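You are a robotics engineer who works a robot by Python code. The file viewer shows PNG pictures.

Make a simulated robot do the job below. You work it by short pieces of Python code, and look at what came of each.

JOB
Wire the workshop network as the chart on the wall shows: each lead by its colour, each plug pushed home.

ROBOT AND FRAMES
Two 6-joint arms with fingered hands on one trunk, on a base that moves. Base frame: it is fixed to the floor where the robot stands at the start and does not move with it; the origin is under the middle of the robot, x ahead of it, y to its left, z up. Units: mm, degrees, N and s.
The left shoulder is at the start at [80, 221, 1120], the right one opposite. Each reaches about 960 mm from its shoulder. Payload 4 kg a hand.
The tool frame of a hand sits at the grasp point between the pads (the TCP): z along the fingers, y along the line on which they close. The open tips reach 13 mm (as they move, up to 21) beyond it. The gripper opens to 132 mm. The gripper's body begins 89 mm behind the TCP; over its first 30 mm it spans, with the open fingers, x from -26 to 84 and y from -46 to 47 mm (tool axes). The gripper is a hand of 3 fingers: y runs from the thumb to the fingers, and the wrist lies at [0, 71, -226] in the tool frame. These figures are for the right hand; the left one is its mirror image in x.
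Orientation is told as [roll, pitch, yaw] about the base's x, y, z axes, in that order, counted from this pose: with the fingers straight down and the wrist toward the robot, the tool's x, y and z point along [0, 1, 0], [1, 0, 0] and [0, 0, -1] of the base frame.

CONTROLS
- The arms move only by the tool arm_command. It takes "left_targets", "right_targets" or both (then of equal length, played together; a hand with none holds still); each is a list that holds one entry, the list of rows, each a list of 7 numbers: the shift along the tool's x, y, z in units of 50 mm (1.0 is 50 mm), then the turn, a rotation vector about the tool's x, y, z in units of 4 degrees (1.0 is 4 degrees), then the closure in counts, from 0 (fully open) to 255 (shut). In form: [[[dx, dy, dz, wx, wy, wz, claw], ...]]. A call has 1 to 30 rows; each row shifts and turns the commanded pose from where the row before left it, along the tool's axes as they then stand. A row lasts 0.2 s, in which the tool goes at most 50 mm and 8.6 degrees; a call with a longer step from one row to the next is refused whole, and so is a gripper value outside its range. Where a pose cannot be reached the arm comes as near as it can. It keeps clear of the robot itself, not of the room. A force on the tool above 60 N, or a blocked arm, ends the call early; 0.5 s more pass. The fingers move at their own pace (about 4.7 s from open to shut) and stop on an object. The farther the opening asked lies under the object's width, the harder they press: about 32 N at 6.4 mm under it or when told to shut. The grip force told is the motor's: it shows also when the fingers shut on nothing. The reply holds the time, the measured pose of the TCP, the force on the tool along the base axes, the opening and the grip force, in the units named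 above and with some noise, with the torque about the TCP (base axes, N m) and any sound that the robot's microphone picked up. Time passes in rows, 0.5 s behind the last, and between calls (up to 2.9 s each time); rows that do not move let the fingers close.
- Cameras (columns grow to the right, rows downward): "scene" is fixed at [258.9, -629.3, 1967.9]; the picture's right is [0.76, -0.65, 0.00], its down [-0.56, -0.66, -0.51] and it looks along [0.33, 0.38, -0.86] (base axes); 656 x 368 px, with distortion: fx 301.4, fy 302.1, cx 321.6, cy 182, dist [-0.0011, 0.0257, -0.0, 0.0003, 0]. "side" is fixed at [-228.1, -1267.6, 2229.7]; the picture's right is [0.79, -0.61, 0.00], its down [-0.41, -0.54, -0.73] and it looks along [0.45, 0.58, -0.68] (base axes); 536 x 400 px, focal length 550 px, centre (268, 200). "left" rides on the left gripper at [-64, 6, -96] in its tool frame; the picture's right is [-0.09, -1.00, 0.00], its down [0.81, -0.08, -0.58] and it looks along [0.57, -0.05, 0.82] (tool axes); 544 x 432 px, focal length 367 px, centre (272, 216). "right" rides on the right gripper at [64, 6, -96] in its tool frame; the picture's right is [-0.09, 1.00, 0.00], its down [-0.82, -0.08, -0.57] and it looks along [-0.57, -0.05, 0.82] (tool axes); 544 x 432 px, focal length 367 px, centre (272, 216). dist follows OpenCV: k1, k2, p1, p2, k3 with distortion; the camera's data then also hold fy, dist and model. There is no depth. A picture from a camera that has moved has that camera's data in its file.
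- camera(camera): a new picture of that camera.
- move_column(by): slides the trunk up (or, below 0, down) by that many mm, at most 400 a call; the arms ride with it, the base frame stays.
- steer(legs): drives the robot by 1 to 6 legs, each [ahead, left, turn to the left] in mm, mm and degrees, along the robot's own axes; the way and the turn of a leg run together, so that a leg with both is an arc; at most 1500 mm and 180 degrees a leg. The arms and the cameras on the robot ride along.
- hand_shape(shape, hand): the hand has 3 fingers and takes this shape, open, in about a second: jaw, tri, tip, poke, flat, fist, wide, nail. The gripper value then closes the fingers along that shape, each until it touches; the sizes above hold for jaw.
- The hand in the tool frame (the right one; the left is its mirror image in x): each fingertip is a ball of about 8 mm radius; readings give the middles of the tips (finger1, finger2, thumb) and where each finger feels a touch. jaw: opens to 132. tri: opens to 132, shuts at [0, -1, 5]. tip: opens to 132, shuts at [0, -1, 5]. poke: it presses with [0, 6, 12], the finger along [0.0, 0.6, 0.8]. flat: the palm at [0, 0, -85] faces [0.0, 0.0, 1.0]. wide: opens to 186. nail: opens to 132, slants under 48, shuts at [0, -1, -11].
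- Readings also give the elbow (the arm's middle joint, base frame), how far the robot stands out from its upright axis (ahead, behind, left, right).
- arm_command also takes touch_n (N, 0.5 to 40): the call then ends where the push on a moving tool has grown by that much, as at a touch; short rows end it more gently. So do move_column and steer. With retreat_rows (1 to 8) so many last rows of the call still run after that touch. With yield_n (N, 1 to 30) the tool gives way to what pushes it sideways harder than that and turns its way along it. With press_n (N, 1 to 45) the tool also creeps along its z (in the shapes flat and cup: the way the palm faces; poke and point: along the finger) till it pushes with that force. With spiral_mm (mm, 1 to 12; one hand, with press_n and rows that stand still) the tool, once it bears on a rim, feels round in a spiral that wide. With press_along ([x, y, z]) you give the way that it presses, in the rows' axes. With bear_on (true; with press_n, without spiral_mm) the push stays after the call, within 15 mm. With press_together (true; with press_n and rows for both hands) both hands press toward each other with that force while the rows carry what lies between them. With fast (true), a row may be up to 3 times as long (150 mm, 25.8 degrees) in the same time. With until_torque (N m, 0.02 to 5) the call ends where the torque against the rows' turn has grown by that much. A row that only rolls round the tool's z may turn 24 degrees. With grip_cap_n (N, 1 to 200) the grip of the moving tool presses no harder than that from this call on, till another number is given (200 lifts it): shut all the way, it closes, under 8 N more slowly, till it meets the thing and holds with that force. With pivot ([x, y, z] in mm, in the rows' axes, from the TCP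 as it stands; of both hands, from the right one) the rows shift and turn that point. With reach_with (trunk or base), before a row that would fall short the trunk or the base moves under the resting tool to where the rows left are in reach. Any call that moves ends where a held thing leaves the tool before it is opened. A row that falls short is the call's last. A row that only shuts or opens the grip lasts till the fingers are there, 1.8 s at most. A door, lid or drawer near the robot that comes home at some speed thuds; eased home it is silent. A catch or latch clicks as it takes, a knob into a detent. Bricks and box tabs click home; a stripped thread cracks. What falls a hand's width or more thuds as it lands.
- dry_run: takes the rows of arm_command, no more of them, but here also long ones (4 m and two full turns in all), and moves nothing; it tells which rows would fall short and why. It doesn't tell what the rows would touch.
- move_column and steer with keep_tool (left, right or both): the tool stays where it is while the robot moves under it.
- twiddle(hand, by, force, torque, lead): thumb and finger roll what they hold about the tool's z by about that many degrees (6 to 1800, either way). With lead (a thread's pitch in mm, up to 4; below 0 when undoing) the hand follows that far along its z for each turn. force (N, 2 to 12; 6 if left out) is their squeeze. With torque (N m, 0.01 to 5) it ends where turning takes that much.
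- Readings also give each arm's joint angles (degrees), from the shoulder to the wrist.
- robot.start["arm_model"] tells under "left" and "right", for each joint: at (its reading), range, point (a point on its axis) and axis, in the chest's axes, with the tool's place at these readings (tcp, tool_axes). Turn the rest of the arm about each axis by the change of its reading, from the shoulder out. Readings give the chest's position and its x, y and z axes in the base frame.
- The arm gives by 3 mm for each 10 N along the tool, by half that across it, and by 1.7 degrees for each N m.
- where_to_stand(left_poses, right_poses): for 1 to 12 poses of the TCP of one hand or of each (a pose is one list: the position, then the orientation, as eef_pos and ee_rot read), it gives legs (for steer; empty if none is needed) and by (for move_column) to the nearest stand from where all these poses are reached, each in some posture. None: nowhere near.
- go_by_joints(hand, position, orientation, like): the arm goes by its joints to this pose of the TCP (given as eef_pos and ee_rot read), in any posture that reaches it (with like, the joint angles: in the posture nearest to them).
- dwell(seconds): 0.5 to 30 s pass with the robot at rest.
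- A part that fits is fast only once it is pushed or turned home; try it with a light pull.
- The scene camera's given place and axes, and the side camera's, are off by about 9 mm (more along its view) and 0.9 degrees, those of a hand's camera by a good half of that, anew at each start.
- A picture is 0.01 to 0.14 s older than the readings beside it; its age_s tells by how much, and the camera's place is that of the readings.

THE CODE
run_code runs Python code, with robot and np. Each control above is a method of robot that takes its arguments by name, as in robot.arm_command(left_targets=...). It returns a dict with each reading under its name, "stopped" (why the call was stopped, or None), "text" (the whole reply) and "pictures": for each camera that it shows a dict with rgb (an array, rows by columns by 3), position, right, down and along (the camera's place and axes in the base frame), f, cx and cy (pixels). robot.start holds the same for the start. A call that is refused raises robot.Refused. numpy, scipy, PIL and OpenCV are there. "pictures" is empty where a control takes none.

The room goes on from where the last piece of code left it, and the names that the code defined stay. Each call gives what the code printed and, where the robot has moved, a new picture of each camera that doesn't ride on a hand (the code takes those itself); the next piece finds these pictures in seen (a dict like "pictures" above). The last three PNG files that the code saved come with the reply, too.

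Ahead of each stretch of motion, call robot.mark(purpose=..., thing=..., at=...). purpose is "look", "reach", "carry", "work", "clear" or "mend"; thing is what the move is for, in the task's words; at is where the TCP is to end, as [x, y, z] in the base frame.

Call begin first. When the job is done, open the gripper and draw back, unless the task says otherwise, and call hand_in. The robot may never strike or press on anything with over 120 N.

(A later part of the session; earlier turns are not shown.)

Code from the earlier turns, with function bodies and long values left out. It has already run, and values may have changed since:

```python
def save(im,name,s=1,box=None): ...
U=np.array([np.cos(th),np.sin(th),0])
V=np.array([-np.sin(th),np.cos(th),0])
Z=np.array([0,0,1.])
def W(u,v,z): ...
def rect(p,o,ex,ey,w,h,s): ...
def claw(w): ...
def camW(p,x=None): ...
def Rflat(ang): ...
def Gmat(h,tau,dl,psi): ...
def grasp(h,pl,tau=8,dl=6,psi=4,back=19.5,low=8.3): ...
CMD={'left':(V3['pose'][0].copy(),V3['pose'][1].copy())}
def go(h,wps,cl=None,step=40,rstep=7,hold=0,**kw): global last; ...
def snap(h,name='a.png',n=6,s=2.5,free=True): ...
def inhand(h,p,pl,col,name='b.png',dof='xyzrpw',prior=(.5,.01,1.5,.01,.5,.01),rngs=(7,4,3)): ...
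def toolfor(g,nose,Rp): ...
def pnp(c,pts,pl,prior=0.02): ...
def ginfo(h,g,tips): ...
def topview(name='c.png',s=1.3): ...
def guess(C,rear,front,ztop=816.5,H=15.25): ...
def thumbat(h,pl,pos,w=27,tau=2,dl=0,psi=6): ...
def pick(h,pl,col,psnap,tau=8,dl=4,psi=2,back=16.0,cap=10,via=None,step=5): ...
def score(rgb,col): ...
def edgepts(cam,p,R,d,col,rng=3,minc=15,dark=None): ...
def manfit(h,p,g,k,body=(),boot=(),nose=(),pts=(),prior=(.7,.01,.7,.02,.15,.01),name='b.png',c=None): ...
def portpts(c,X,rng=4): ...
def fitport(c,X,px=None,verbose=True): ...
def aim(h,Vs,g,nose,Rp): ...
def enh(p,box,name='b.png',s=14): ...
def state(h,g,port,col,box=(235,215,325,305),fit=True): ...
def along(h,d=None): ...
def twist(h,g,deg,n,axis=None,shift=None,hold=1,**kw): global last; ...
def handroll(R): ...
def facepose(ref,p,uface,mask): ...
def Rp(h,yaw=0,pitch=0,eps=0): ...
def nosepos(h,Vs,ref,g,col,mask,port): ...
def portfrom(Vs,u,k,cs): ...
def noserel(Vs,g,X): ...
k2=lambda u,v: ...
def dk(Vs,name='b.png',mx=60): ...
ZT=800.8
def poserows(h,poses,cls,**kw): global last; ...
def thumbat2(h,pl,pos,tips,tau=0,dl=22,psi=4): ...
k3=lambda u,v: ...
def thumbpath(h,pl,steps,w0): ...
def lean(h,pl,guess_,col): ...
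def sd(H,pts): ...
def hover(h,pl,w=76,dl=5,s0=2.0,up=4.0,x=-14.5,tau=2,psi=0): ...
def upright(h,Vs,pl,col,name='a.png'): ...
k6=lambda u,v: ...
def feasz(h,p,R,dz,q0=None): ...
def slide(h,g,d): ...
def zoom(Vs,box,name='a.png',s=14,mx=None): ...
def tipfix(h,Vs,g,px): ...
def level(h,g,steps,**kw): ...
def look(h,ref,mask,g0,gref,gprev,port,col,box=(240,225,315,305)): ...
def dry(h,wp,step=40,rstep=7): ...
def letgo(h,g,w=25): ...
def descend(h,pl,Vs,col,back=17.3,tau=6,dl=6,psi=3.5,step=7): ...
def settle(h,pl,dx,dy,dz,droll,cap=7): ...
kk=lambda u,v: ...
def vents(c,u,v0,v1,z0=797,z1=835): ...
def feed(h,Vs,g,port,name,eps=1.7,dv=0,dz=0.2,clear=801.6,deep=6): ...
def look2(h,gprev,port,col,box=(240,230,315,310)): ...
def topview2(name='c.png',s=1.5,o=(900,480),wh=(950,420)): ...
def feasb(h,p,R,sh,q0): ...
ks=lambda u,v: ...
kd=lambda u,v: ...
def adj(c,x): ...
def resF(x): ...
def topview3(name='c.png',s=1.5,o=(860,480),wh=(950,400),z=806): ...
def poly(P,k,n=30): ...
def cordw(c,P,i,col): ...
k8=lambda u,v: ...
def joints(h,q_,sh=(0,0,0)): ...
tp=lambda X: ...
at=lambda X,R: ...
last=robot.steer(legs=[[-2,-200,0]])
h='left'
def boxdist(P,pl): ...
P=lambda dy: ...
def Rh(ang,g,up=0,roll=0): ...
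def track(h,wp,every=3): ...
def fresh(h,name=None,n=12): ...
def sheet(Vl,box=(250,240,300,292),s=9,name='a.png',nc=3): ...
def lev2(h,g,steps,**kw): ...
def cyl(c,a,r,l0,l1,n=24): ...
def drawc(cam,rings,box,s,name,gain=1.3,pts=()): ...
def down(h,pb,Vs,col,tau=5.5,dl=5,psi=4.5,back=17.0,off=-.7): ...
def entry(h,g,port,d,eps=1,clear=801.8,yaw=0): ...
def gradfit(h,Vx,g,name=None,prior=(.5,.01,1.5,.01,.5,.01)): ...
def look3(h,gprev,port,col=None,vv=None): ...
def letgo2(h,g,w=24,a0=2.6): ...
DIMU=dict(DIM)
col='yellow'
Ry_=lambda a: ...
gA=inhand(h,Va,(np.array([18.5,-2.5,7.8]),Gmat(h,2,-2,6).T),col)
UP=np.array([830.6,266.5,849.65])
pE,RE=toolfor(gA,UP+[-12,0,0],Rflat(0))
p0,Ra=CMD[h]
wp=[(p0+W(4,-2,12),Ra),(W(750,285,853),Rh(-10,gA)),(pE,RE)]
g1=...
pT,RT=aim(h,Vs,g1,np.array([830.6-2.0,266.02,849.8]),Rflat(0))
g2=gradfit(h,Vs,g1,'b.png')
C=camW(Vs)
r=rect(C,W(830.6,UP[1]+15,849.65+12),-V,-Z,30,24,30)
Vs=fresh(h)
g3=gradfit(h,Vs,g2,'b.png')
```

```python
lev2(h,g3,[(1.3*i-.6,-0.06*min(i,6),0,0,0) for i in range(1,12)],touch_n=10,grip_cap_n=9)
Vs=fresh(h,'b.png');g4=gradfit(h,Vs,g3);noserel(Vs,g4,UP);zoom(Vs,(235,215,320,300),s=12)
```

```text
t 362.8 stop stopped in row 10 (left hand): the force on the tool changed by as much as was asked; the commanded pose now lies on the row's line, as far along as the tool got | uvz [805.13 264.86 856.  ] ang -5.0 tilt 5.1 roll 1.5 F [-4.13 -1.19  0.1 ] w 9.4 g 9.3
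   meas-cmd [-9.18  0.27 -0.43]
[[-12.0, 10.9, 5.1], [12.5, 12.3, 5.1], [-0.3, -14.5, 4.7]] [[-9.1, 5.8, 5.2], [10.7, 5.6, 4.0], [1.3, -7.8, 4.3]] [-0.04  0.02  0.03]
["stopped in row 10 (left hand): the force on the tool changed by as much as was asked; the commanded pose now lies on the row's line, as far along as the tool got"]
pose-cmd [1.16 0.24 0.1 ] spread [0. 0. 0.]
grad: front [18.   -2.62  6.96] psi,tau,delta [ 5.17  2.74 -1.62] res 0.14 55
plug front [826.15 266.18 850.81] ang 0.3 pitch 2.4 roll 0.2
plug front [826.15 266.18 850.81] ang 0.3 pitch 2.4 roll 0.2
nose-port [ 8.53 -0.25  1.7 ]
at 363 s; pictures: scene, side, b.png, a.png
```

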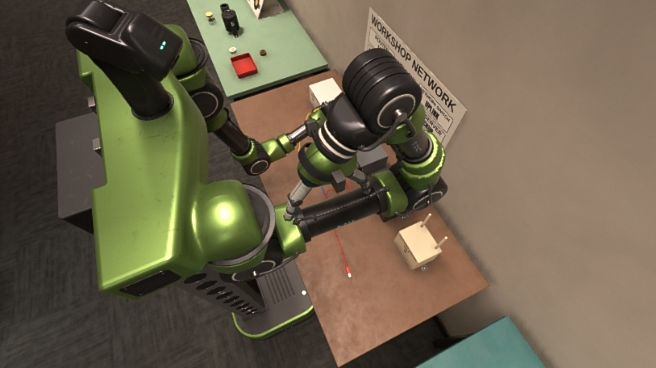

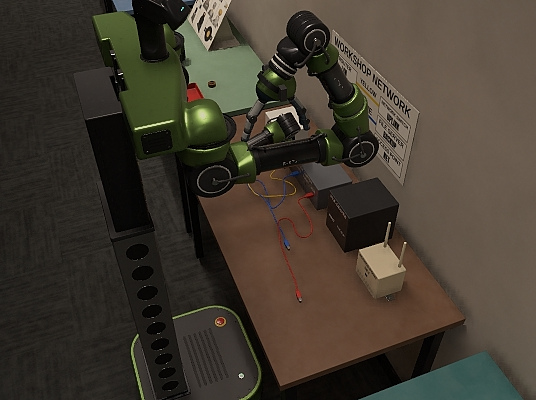

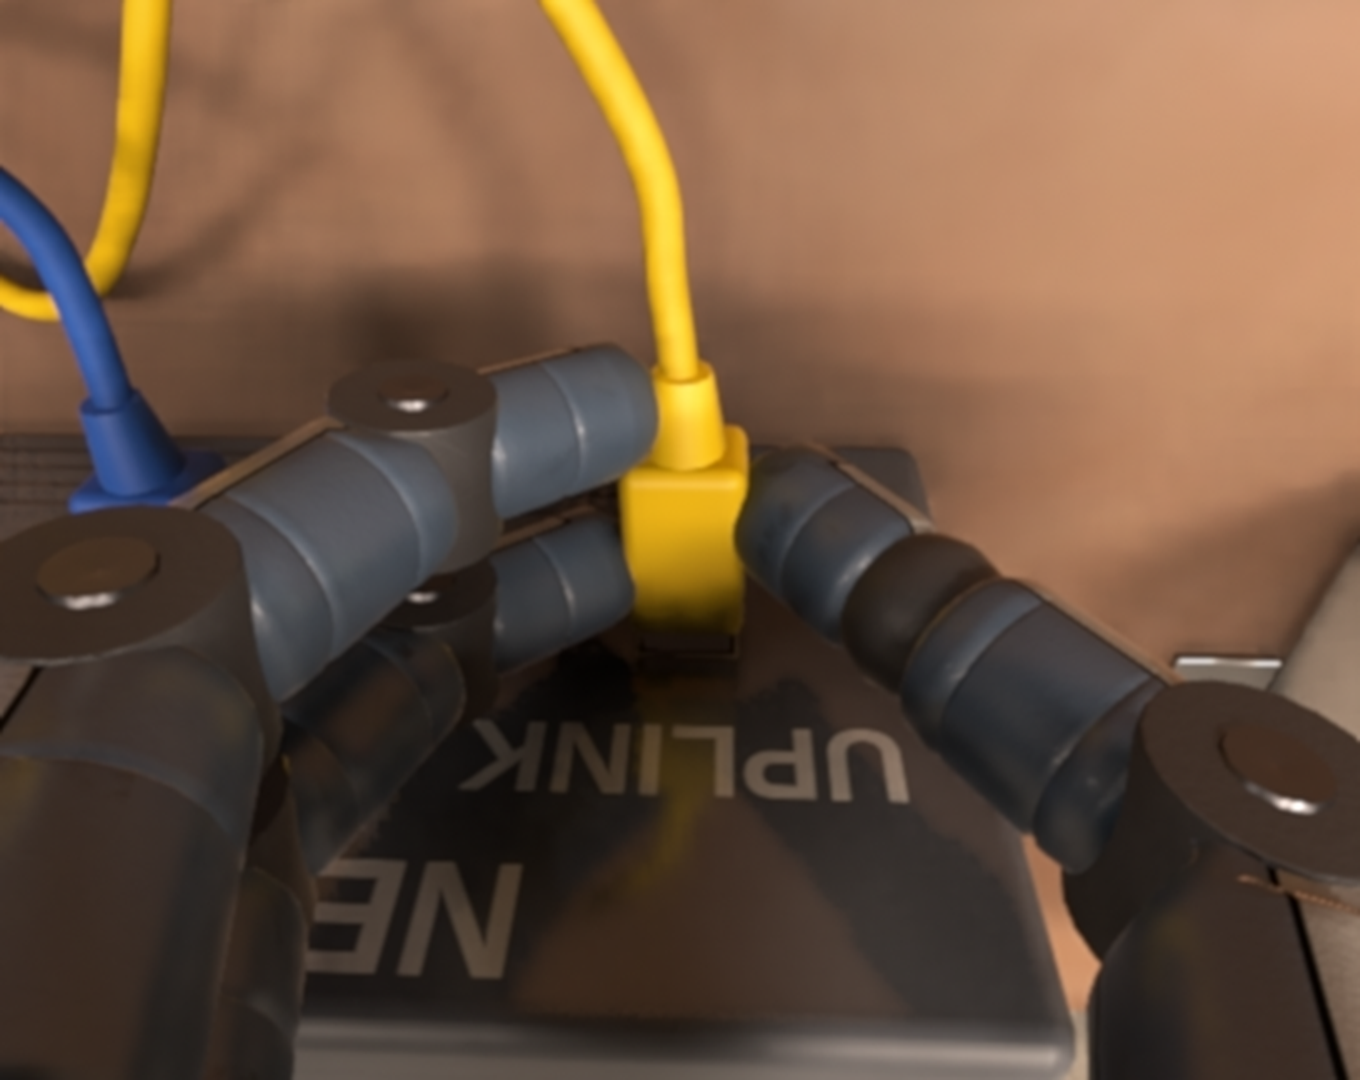

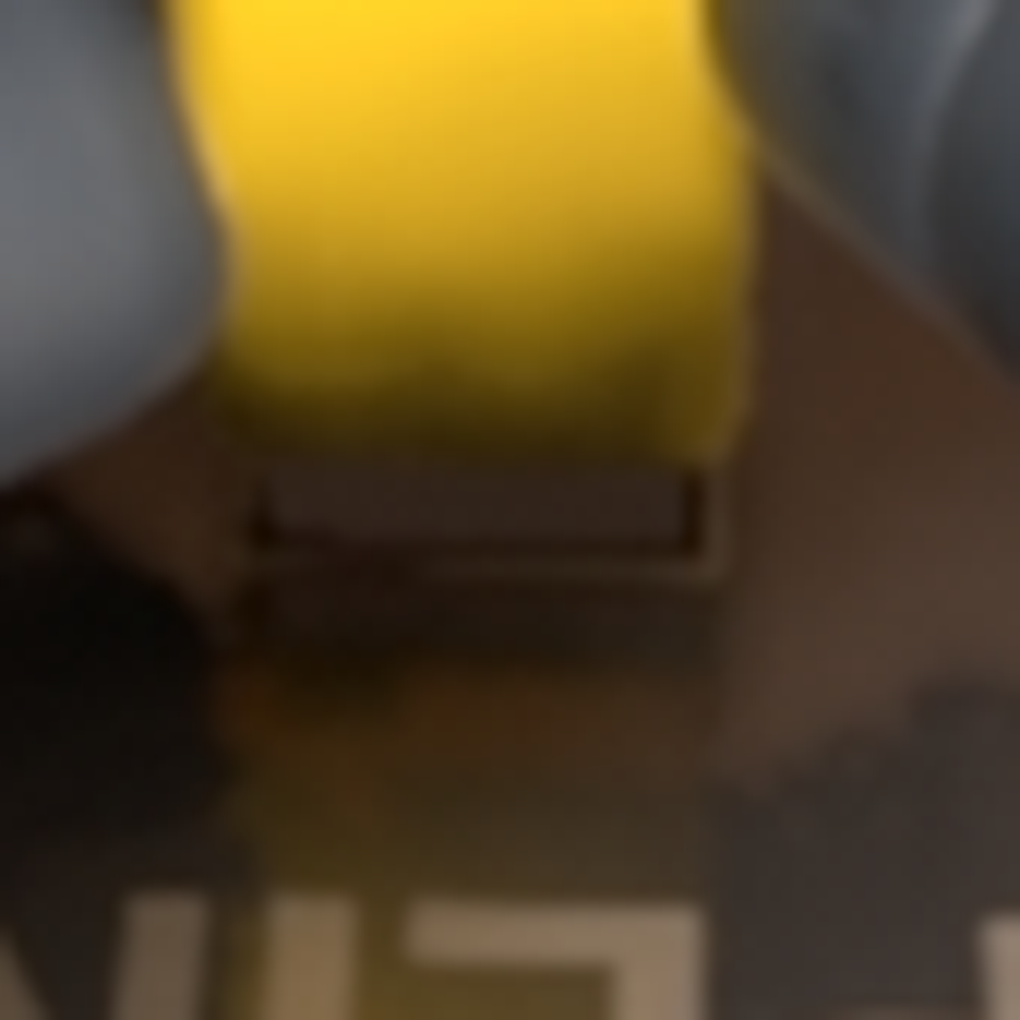

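```python
lev2(h,g4,[(1.5*i-.8,-0.04*min(i,6),0,0,0) for i in range(1,10)],touch_n=15,grip_cap_n=14)
Vs=fresh(h,'b.png');g5=gradfit(h,Vs,g4);noserel(Vs,g5,UP);zoom(Vs,(235,215,320,300),s=12,mx=120)
```

```text
t 365.3 stop stopped in row 9 (left hand): the force on the tool changed by as much as was asked; the commanded pose now lies on the row's line, as far along as the tool got | uvz [809.84 265.49 856.7 ] ang -5.1 tilt 4.8 roll 1.2 F [-8.29  1.67  3.9 ] w 10.0 g 13.9
   meas-cmd [-8.15  0.4   0.61]
[[-12.0, 10.9, 5.1], [12.5, 12.3, 5.1], [0.6, -13.9, 2.2]] [[-8.8, 5.9, 5.5], [11.4, 5.8, 5.1], [0.2, -8.0, 4.4]] [ 0.    0.03 -0.02]
['heard: snap', "stopped in row 9 (left hand): the force on the tool changed by as much as was asked; the commanded pose now lies on the row's line, as far along as the tool got"]
pose-cmd [ 1.   -0.23  0.01] spread [0. 0. 0.]
grad: front [18.05 -2.59  7.01] psi,tau,delta [ 4.73  2.61 -2.59] res 0.14 52
plug front [830.57 265.86 851.23] ang -0.2 pitch 2.4 roll -1.2
plug front [830.57 265.86 851.23] ang -0.2 pitch 2.4 roll -1.2
nose-port [12.96 -0.68  2.12]
at 365 s; pictures: scene, side, b.png, a.png
```

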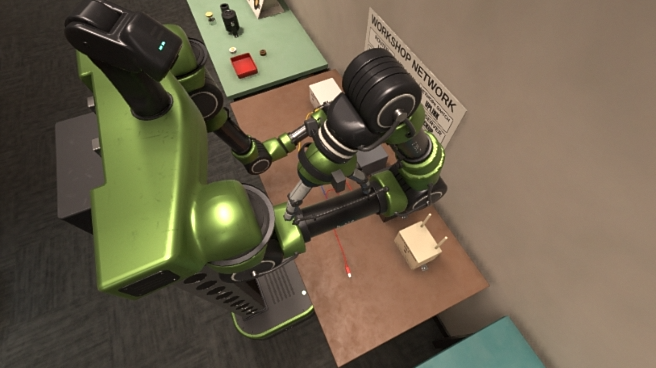

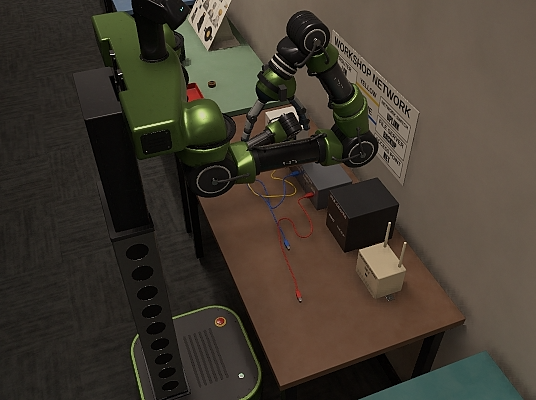

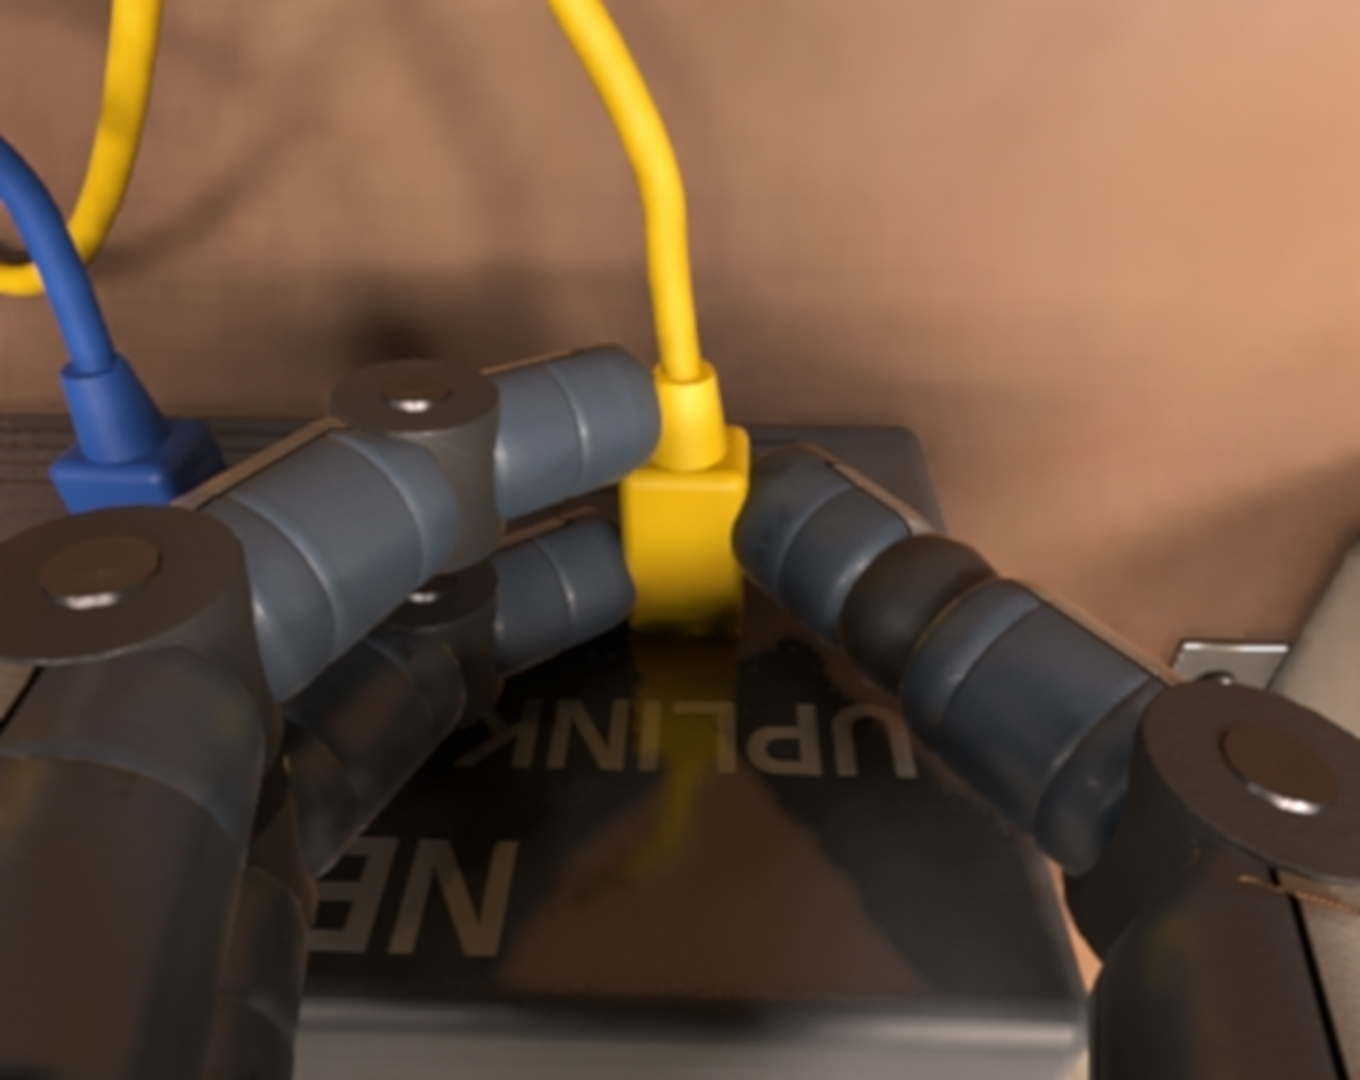

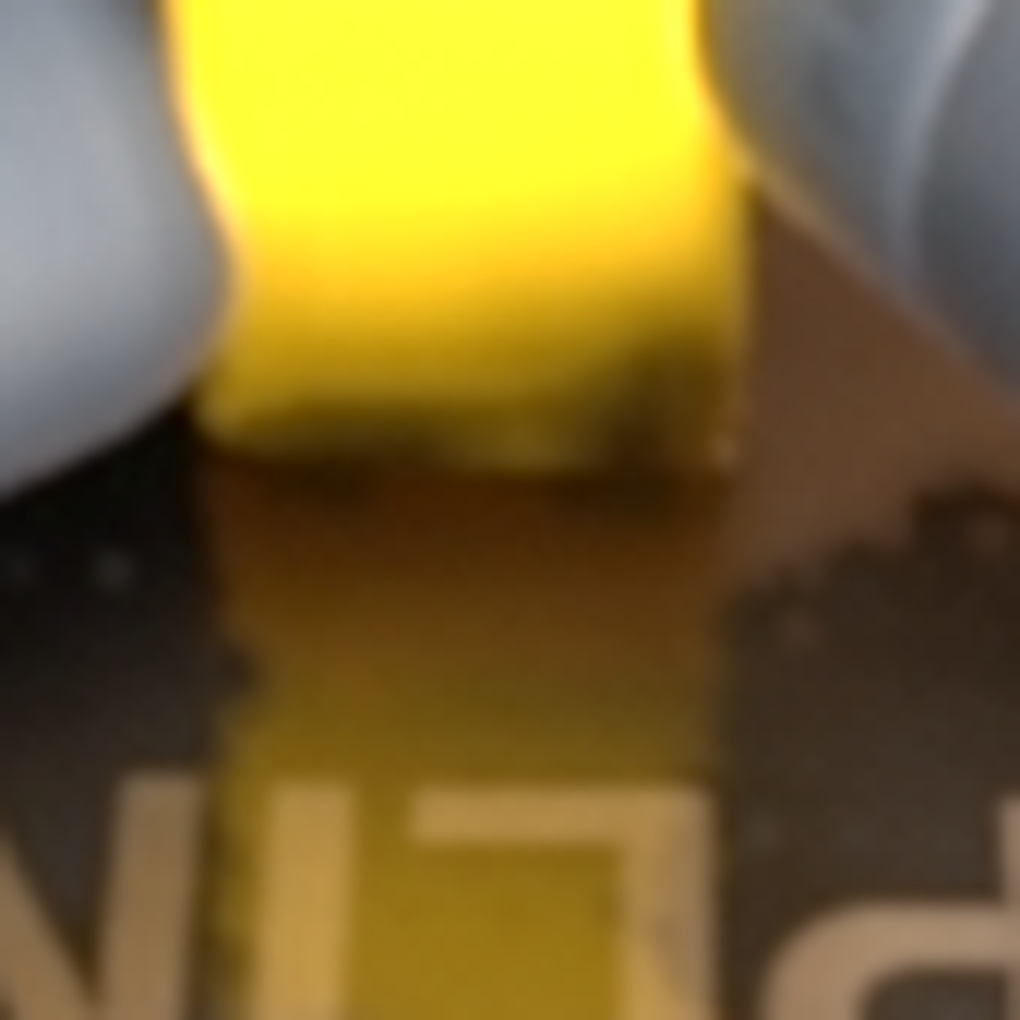

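```python
lev2(h,g5,[(-2.5,0,0.3,0,0),(-4.5,0,0.5,0,0),(-5.5,0,0.5,0,0)],grip_cap_n=10)
Vs=fresh(h);zoom(Vs,(235,215,320,300),s=12,mx=120)
```

```text
t 366.5 stop None | uvz [809.5  263.42 857.9 ] ang -5.0 tilt 5.4 roll 1.5 F [ 5.94  1.4  -0.7 ] w 9.7 g 10.0
   meas-cmd [ 4.43 -1.09 -0.13]
[[-11.5, 10.3, 4.2], [12.5, 10.8, 5.1], [-0.4, -14.9, 4.5]] [[-10.7, 5.2, 5.3], [10.5, 6.1, 4.6], [1.6, -7.7, 3.6]] [-0.02 -0.02 -0.02]
[]
pose-cmd [ 4.7  -0.34 -0.94] spread [0. 0. 0.]
at 367 s; pictures: scene, side, a.png
```

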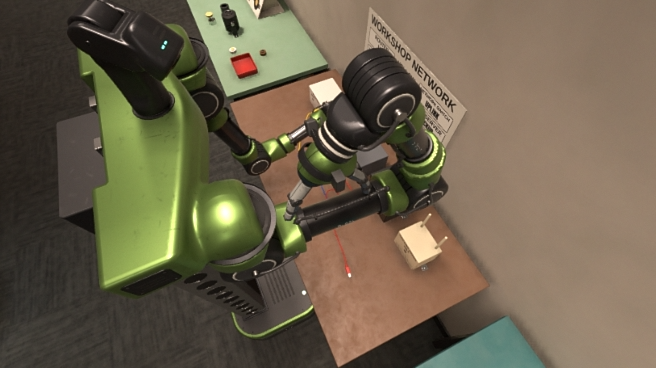

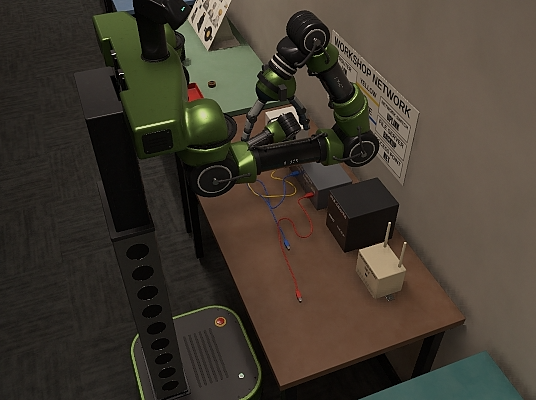

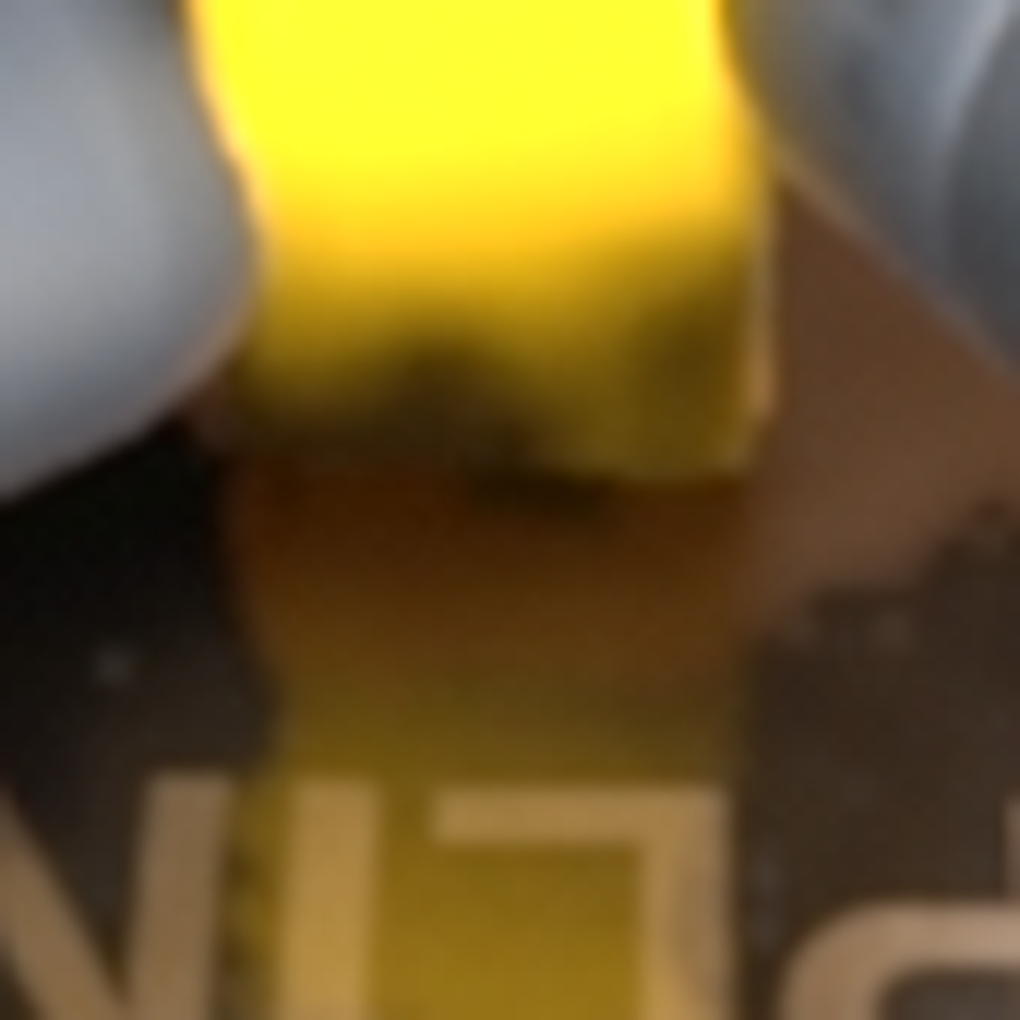

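```python
p0,Ra=CMD[h]
robot.mark(purpose='clear',thing='yellow plug in SWITCH UPLINK',at=(p0+W(-18,0,40)).tolist())
poserows(h,[(p0+W(*d),Ra) for d in ((3.3,0,0),(3.3,0,0),(3,0,2),(0,0,10),(-7,0,24),(-18,-2,42))],claw(25));print(last.get(h+'_touch'))
VU=snap(h,'a.png')
DIM=DIMU
plR=(W(610,-322,ZT+7.6),Rflat(-98.5));gp,gR,tt=grasp(h,plR,5.5,5,4.5,17,9)
wp=[(W(720,225,945),Rflat(-15)@Gmat(h,12,0,5)),(W(650,20,940),Rflat(-45)@Gmat(h,10,3,5)),(W(618,-270,875),Rflat(-92)@Gmat(h,5.5,5,4.5)),(gp+26*Z,gR)]
dry(h,wp);track(h,wp)
```

```text
t 368.3 stop None | uvz [787.89 263.63 898.2 ] ang -5.0 tilt 5.4 roll 1.5 F [-1.17  0.81 -0.4 ] w 26.8 g 0.0
   meas-cmd [ 1.37  0.03 -1.43]
None
17 every row is in reach
0 [787. 263. 899.] [   8.    6.    0.  104.  -37.  -94. -109.] 0.0
3 [729. 234. 942.] [   7.   -7.    0.  125.  -31.  -90. -118.] 0.0
6 [687. 164. 944.] [  -5.  -16.    0.  133.  -32.  -87. -119.] 0.0
9 [659.  65. 942.] [ -27.  -18.    0.  134.  -37.  -91. -112.] 0.0
12 [643. -30. 936.] [ -44.  -14.    0.  130.  -40.  -93. -111.] 0.0
15 [ 632. -128.  921.] [ -56.   -6.    0.  120.  -40.  -90. -113.] 0.0
18 [ 624. -220.  895.] [ -63.    2.    0.  107.  -38.  -83. -117.] 0.0
21 [ 614. -294.  854.] [ -67.    8.    0.   92.  -35.  -71. -120.] 0.0
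22 [ 612. -304.  843.] [ -67.    9.    0.   89.  -35.  -69. -120.] 0.0
at 368 s; pictures: scene, side, a.png
```

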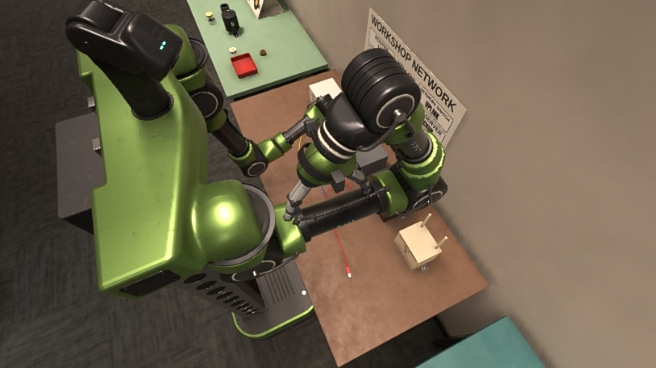

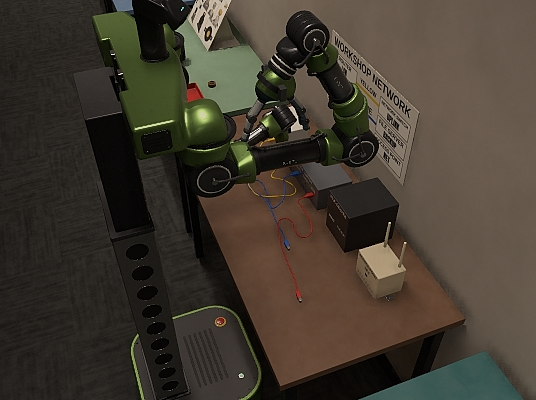

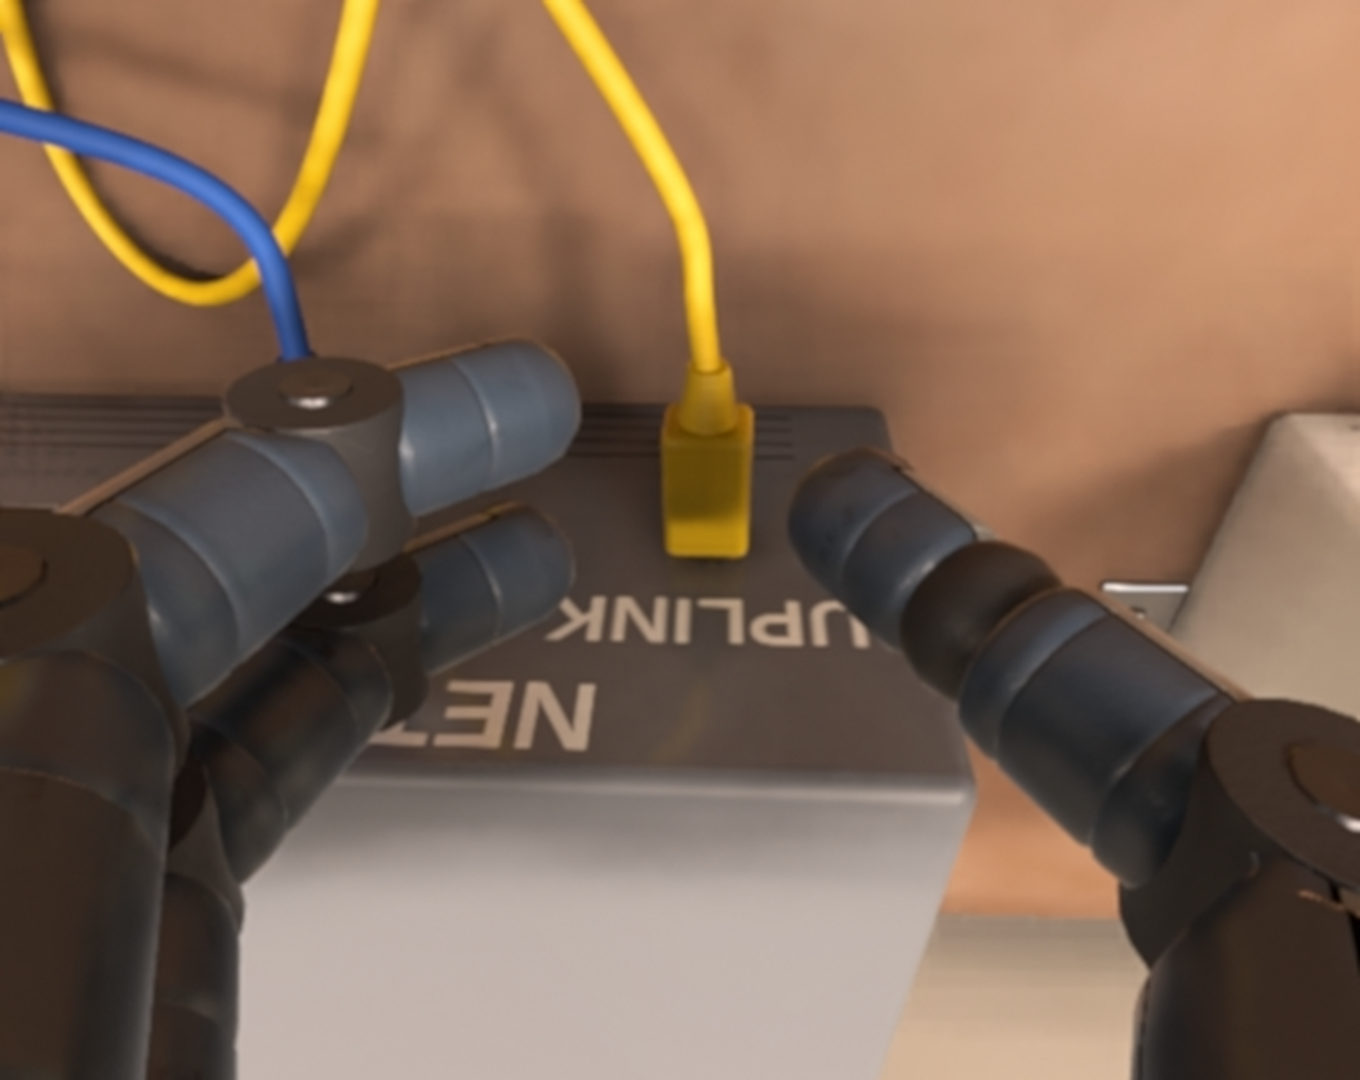

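```python
wp=[(W(735,215,925),Rflat(-15)@Gmat(h,9,0,5)),(W(665,0,920),Rflat(-48)@Gmat(h,8,3,5)),(W(618,-270,872),Rflat(-92)@Gmat(h,5.5,5,4.5)),(gp+26*Z,gR)]
if dry(h,wp):
    robot.mark(purpose='reach',thing='free red plug',at=gp.tolist())
    go(h,wp,cl=claw(22));Vs=snap(h,'a.png');topview3()
```

```text
16 every row is in reach
t 372.6 stop None | uvz [ 615.05 -305.52  840.6 ] ang -103.3 tilt 5.5 roll -5.8 F [ 0.13  0.98 -0.1 ] w 21.3 g 0.1
   meas-cmd [ 2.34 -1.18 -2.42] [-0.19 -0.8  -0.17]
at 373 s; pictures: scene, side, a.png, c.png
```

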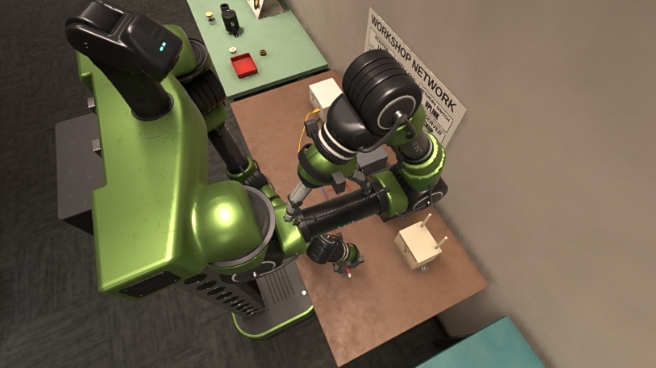

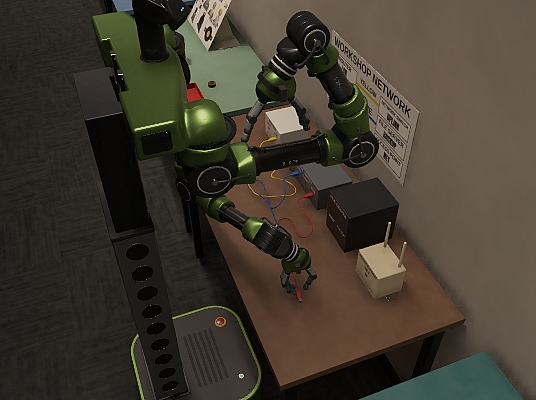

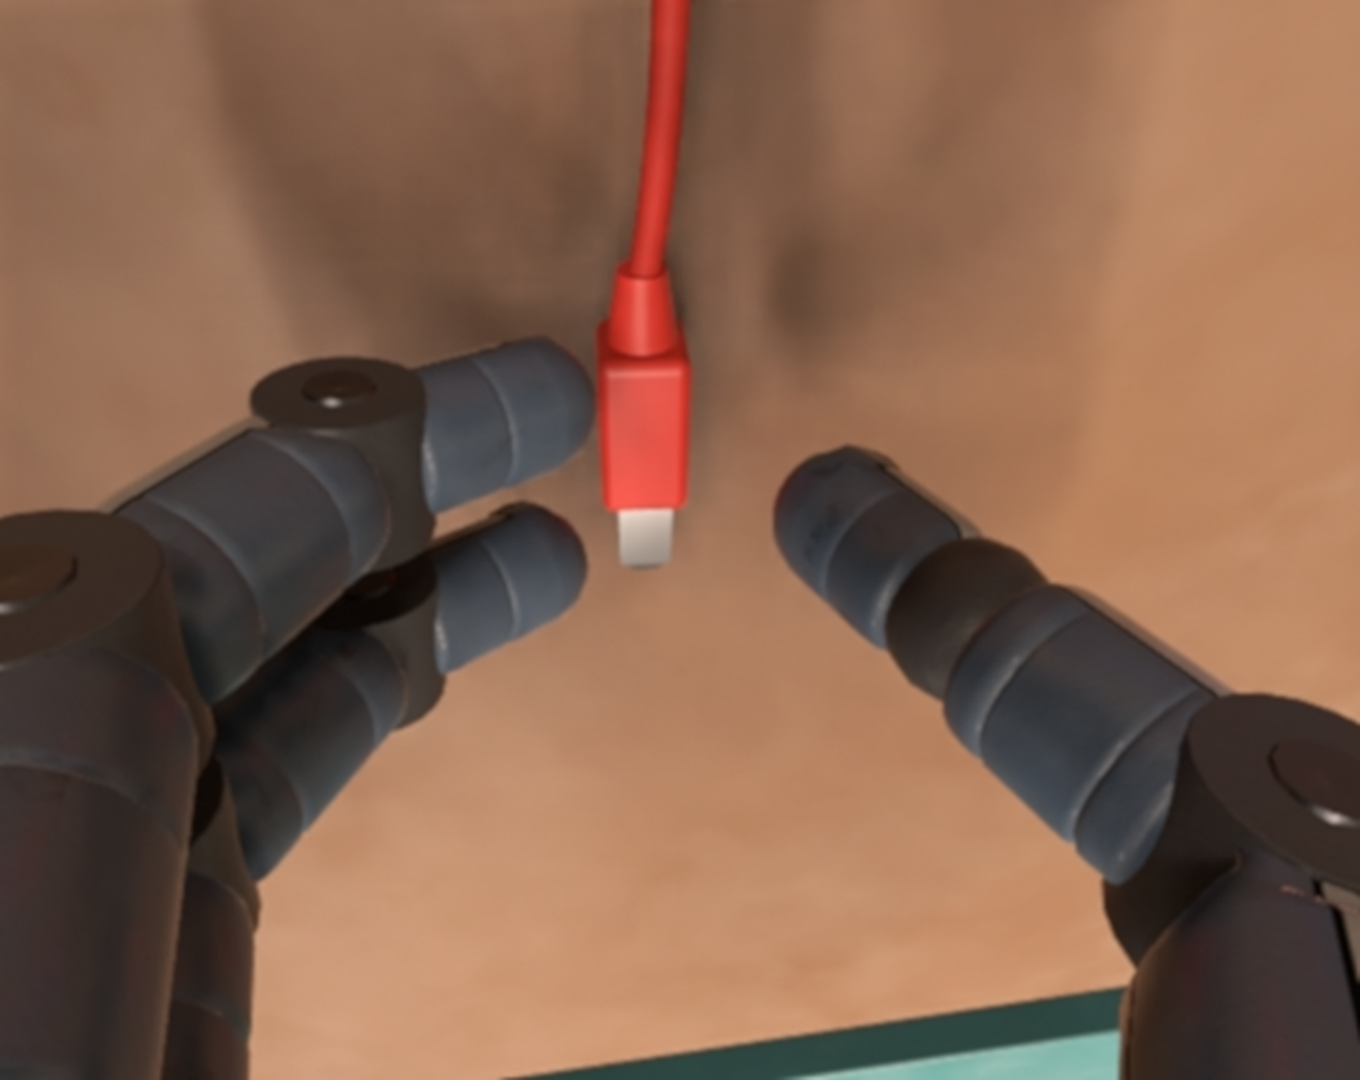

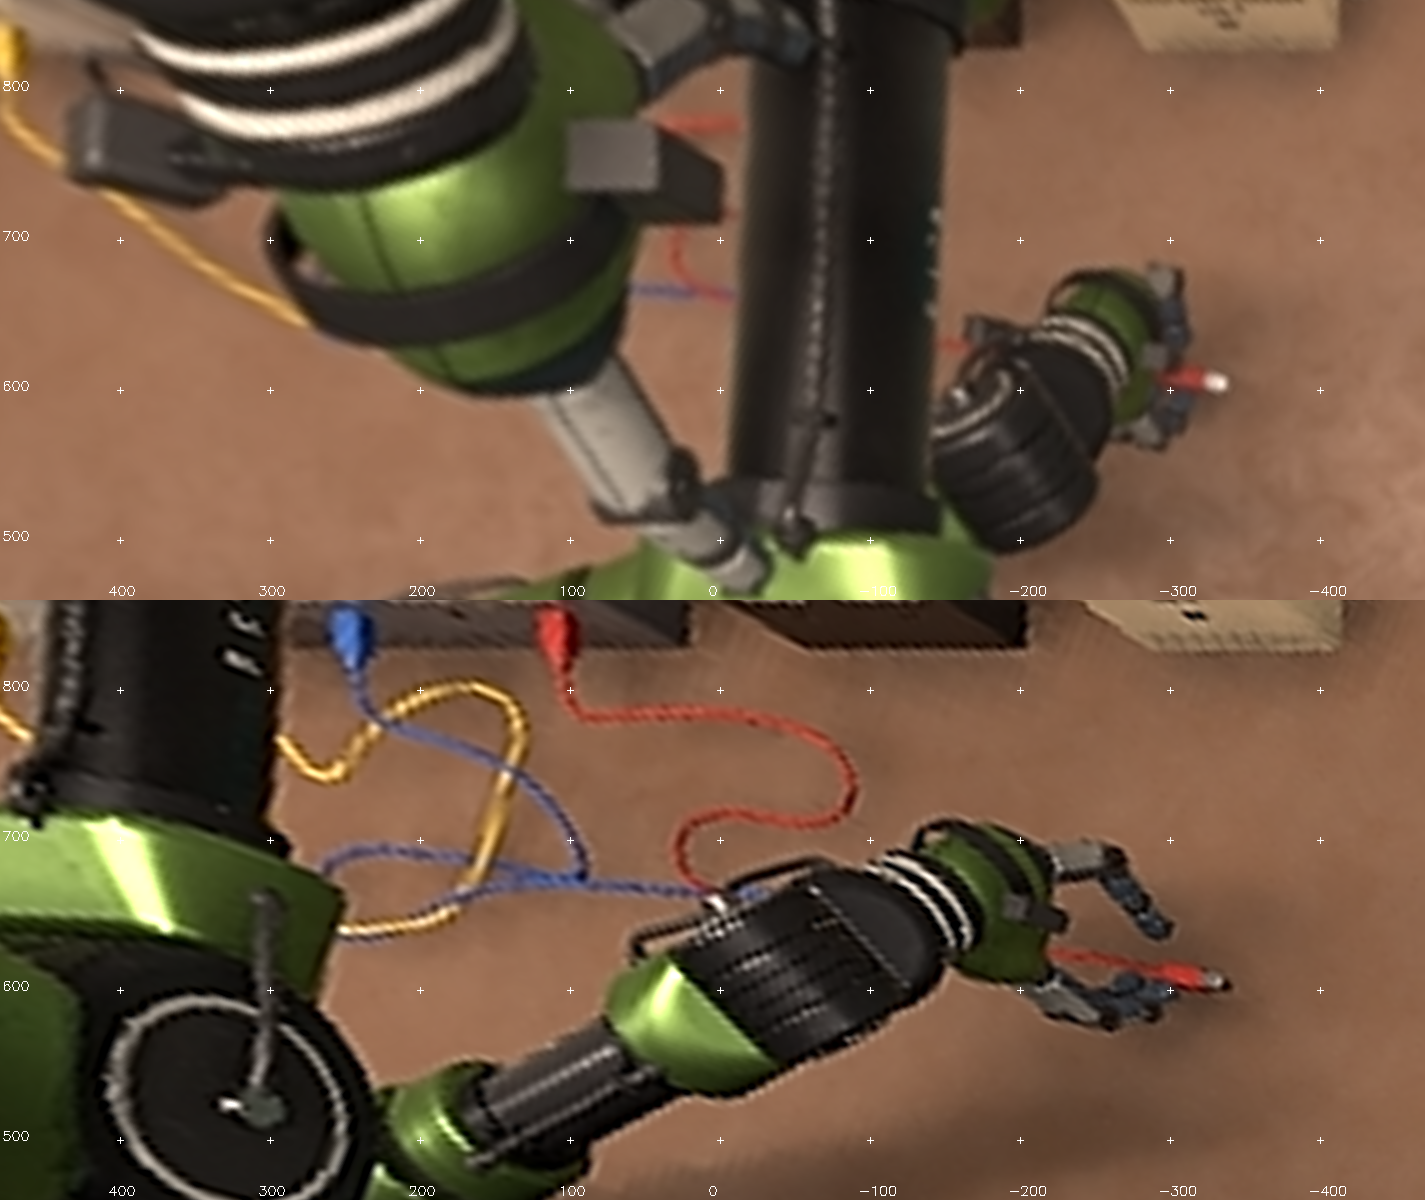

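```python
col='red';C=camW(Vs)
pa,pb=upright(h,Vs,guess(C,(646,370),(646,508)),col,'c.png')
if abs(pa[0][2]-pb[0][2])<3:
    Va,pa2,pa3=down(h,pb,Vs,col)
```

```text
guess len 23.9 ang -99.2
fit xyzw [-1.04  0.16 -1.62 -0.13] res 0.21 [141]
plug front [ 608.39 -320.87  810.5 ] ang -99.1 pitch 0.0 roll 0.0
[[-28.8, 14.8, -23.4], [-6.0, 15.9, -24.9], [-15.3, -22.6, -28.8]]
fit xyw [ 1.49 -0.16  0.22] res 0.40 [138]
plug front [ 608.26 -322.36  808.4 ] ang -99.3 pitch 0.0 roll 0.0
[[-30.2, 15.0, -25.5], [-7.5, 16.1, -27.0], [-16.9, -22.4, -30.9]]
crop 217 82 7
t 375.0 stop stopped in row 9 (left hand): the force on the tool changed by as much as was asked; the commanded pose now lies on the row's line, as far along as the tool got | uvz [ 611.86 -304.57  817.9 ] ang -103.7 tilt 5.3 roll -5.6 F [-0.06  0.19  0.3 ] w 22.0 g 0.1
   meas-cmd [ 1.32 -1.    3.31]
None
fit xyzw [-0.59 -0.29 -0.59 -0.06] res 0.22 [174]
plug front [ 608.66 -321.83  808.99] ang -99.3 pitch 0.0 roll 0.0
[[-29.2  16.9  -1. ]
 [ -6.5  18.2  -2.3]
 [-15.5 -20.4  -6.2]]
fit xyw [-0.06 -0.33  0.04] res 0.30 [173]
plug front [ 608.59 -322.36  808.4 ] ang -99.4 pitch 0.0 roll 0.0
[[-29.7  17.   -1.5]
 [ -7.   18.2  -2.9]
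 [-16.1 -20.4  -6.8]]
crop 197 85 5
at 375 s; pictures: scene, side, c.png, a.png, b.png
```

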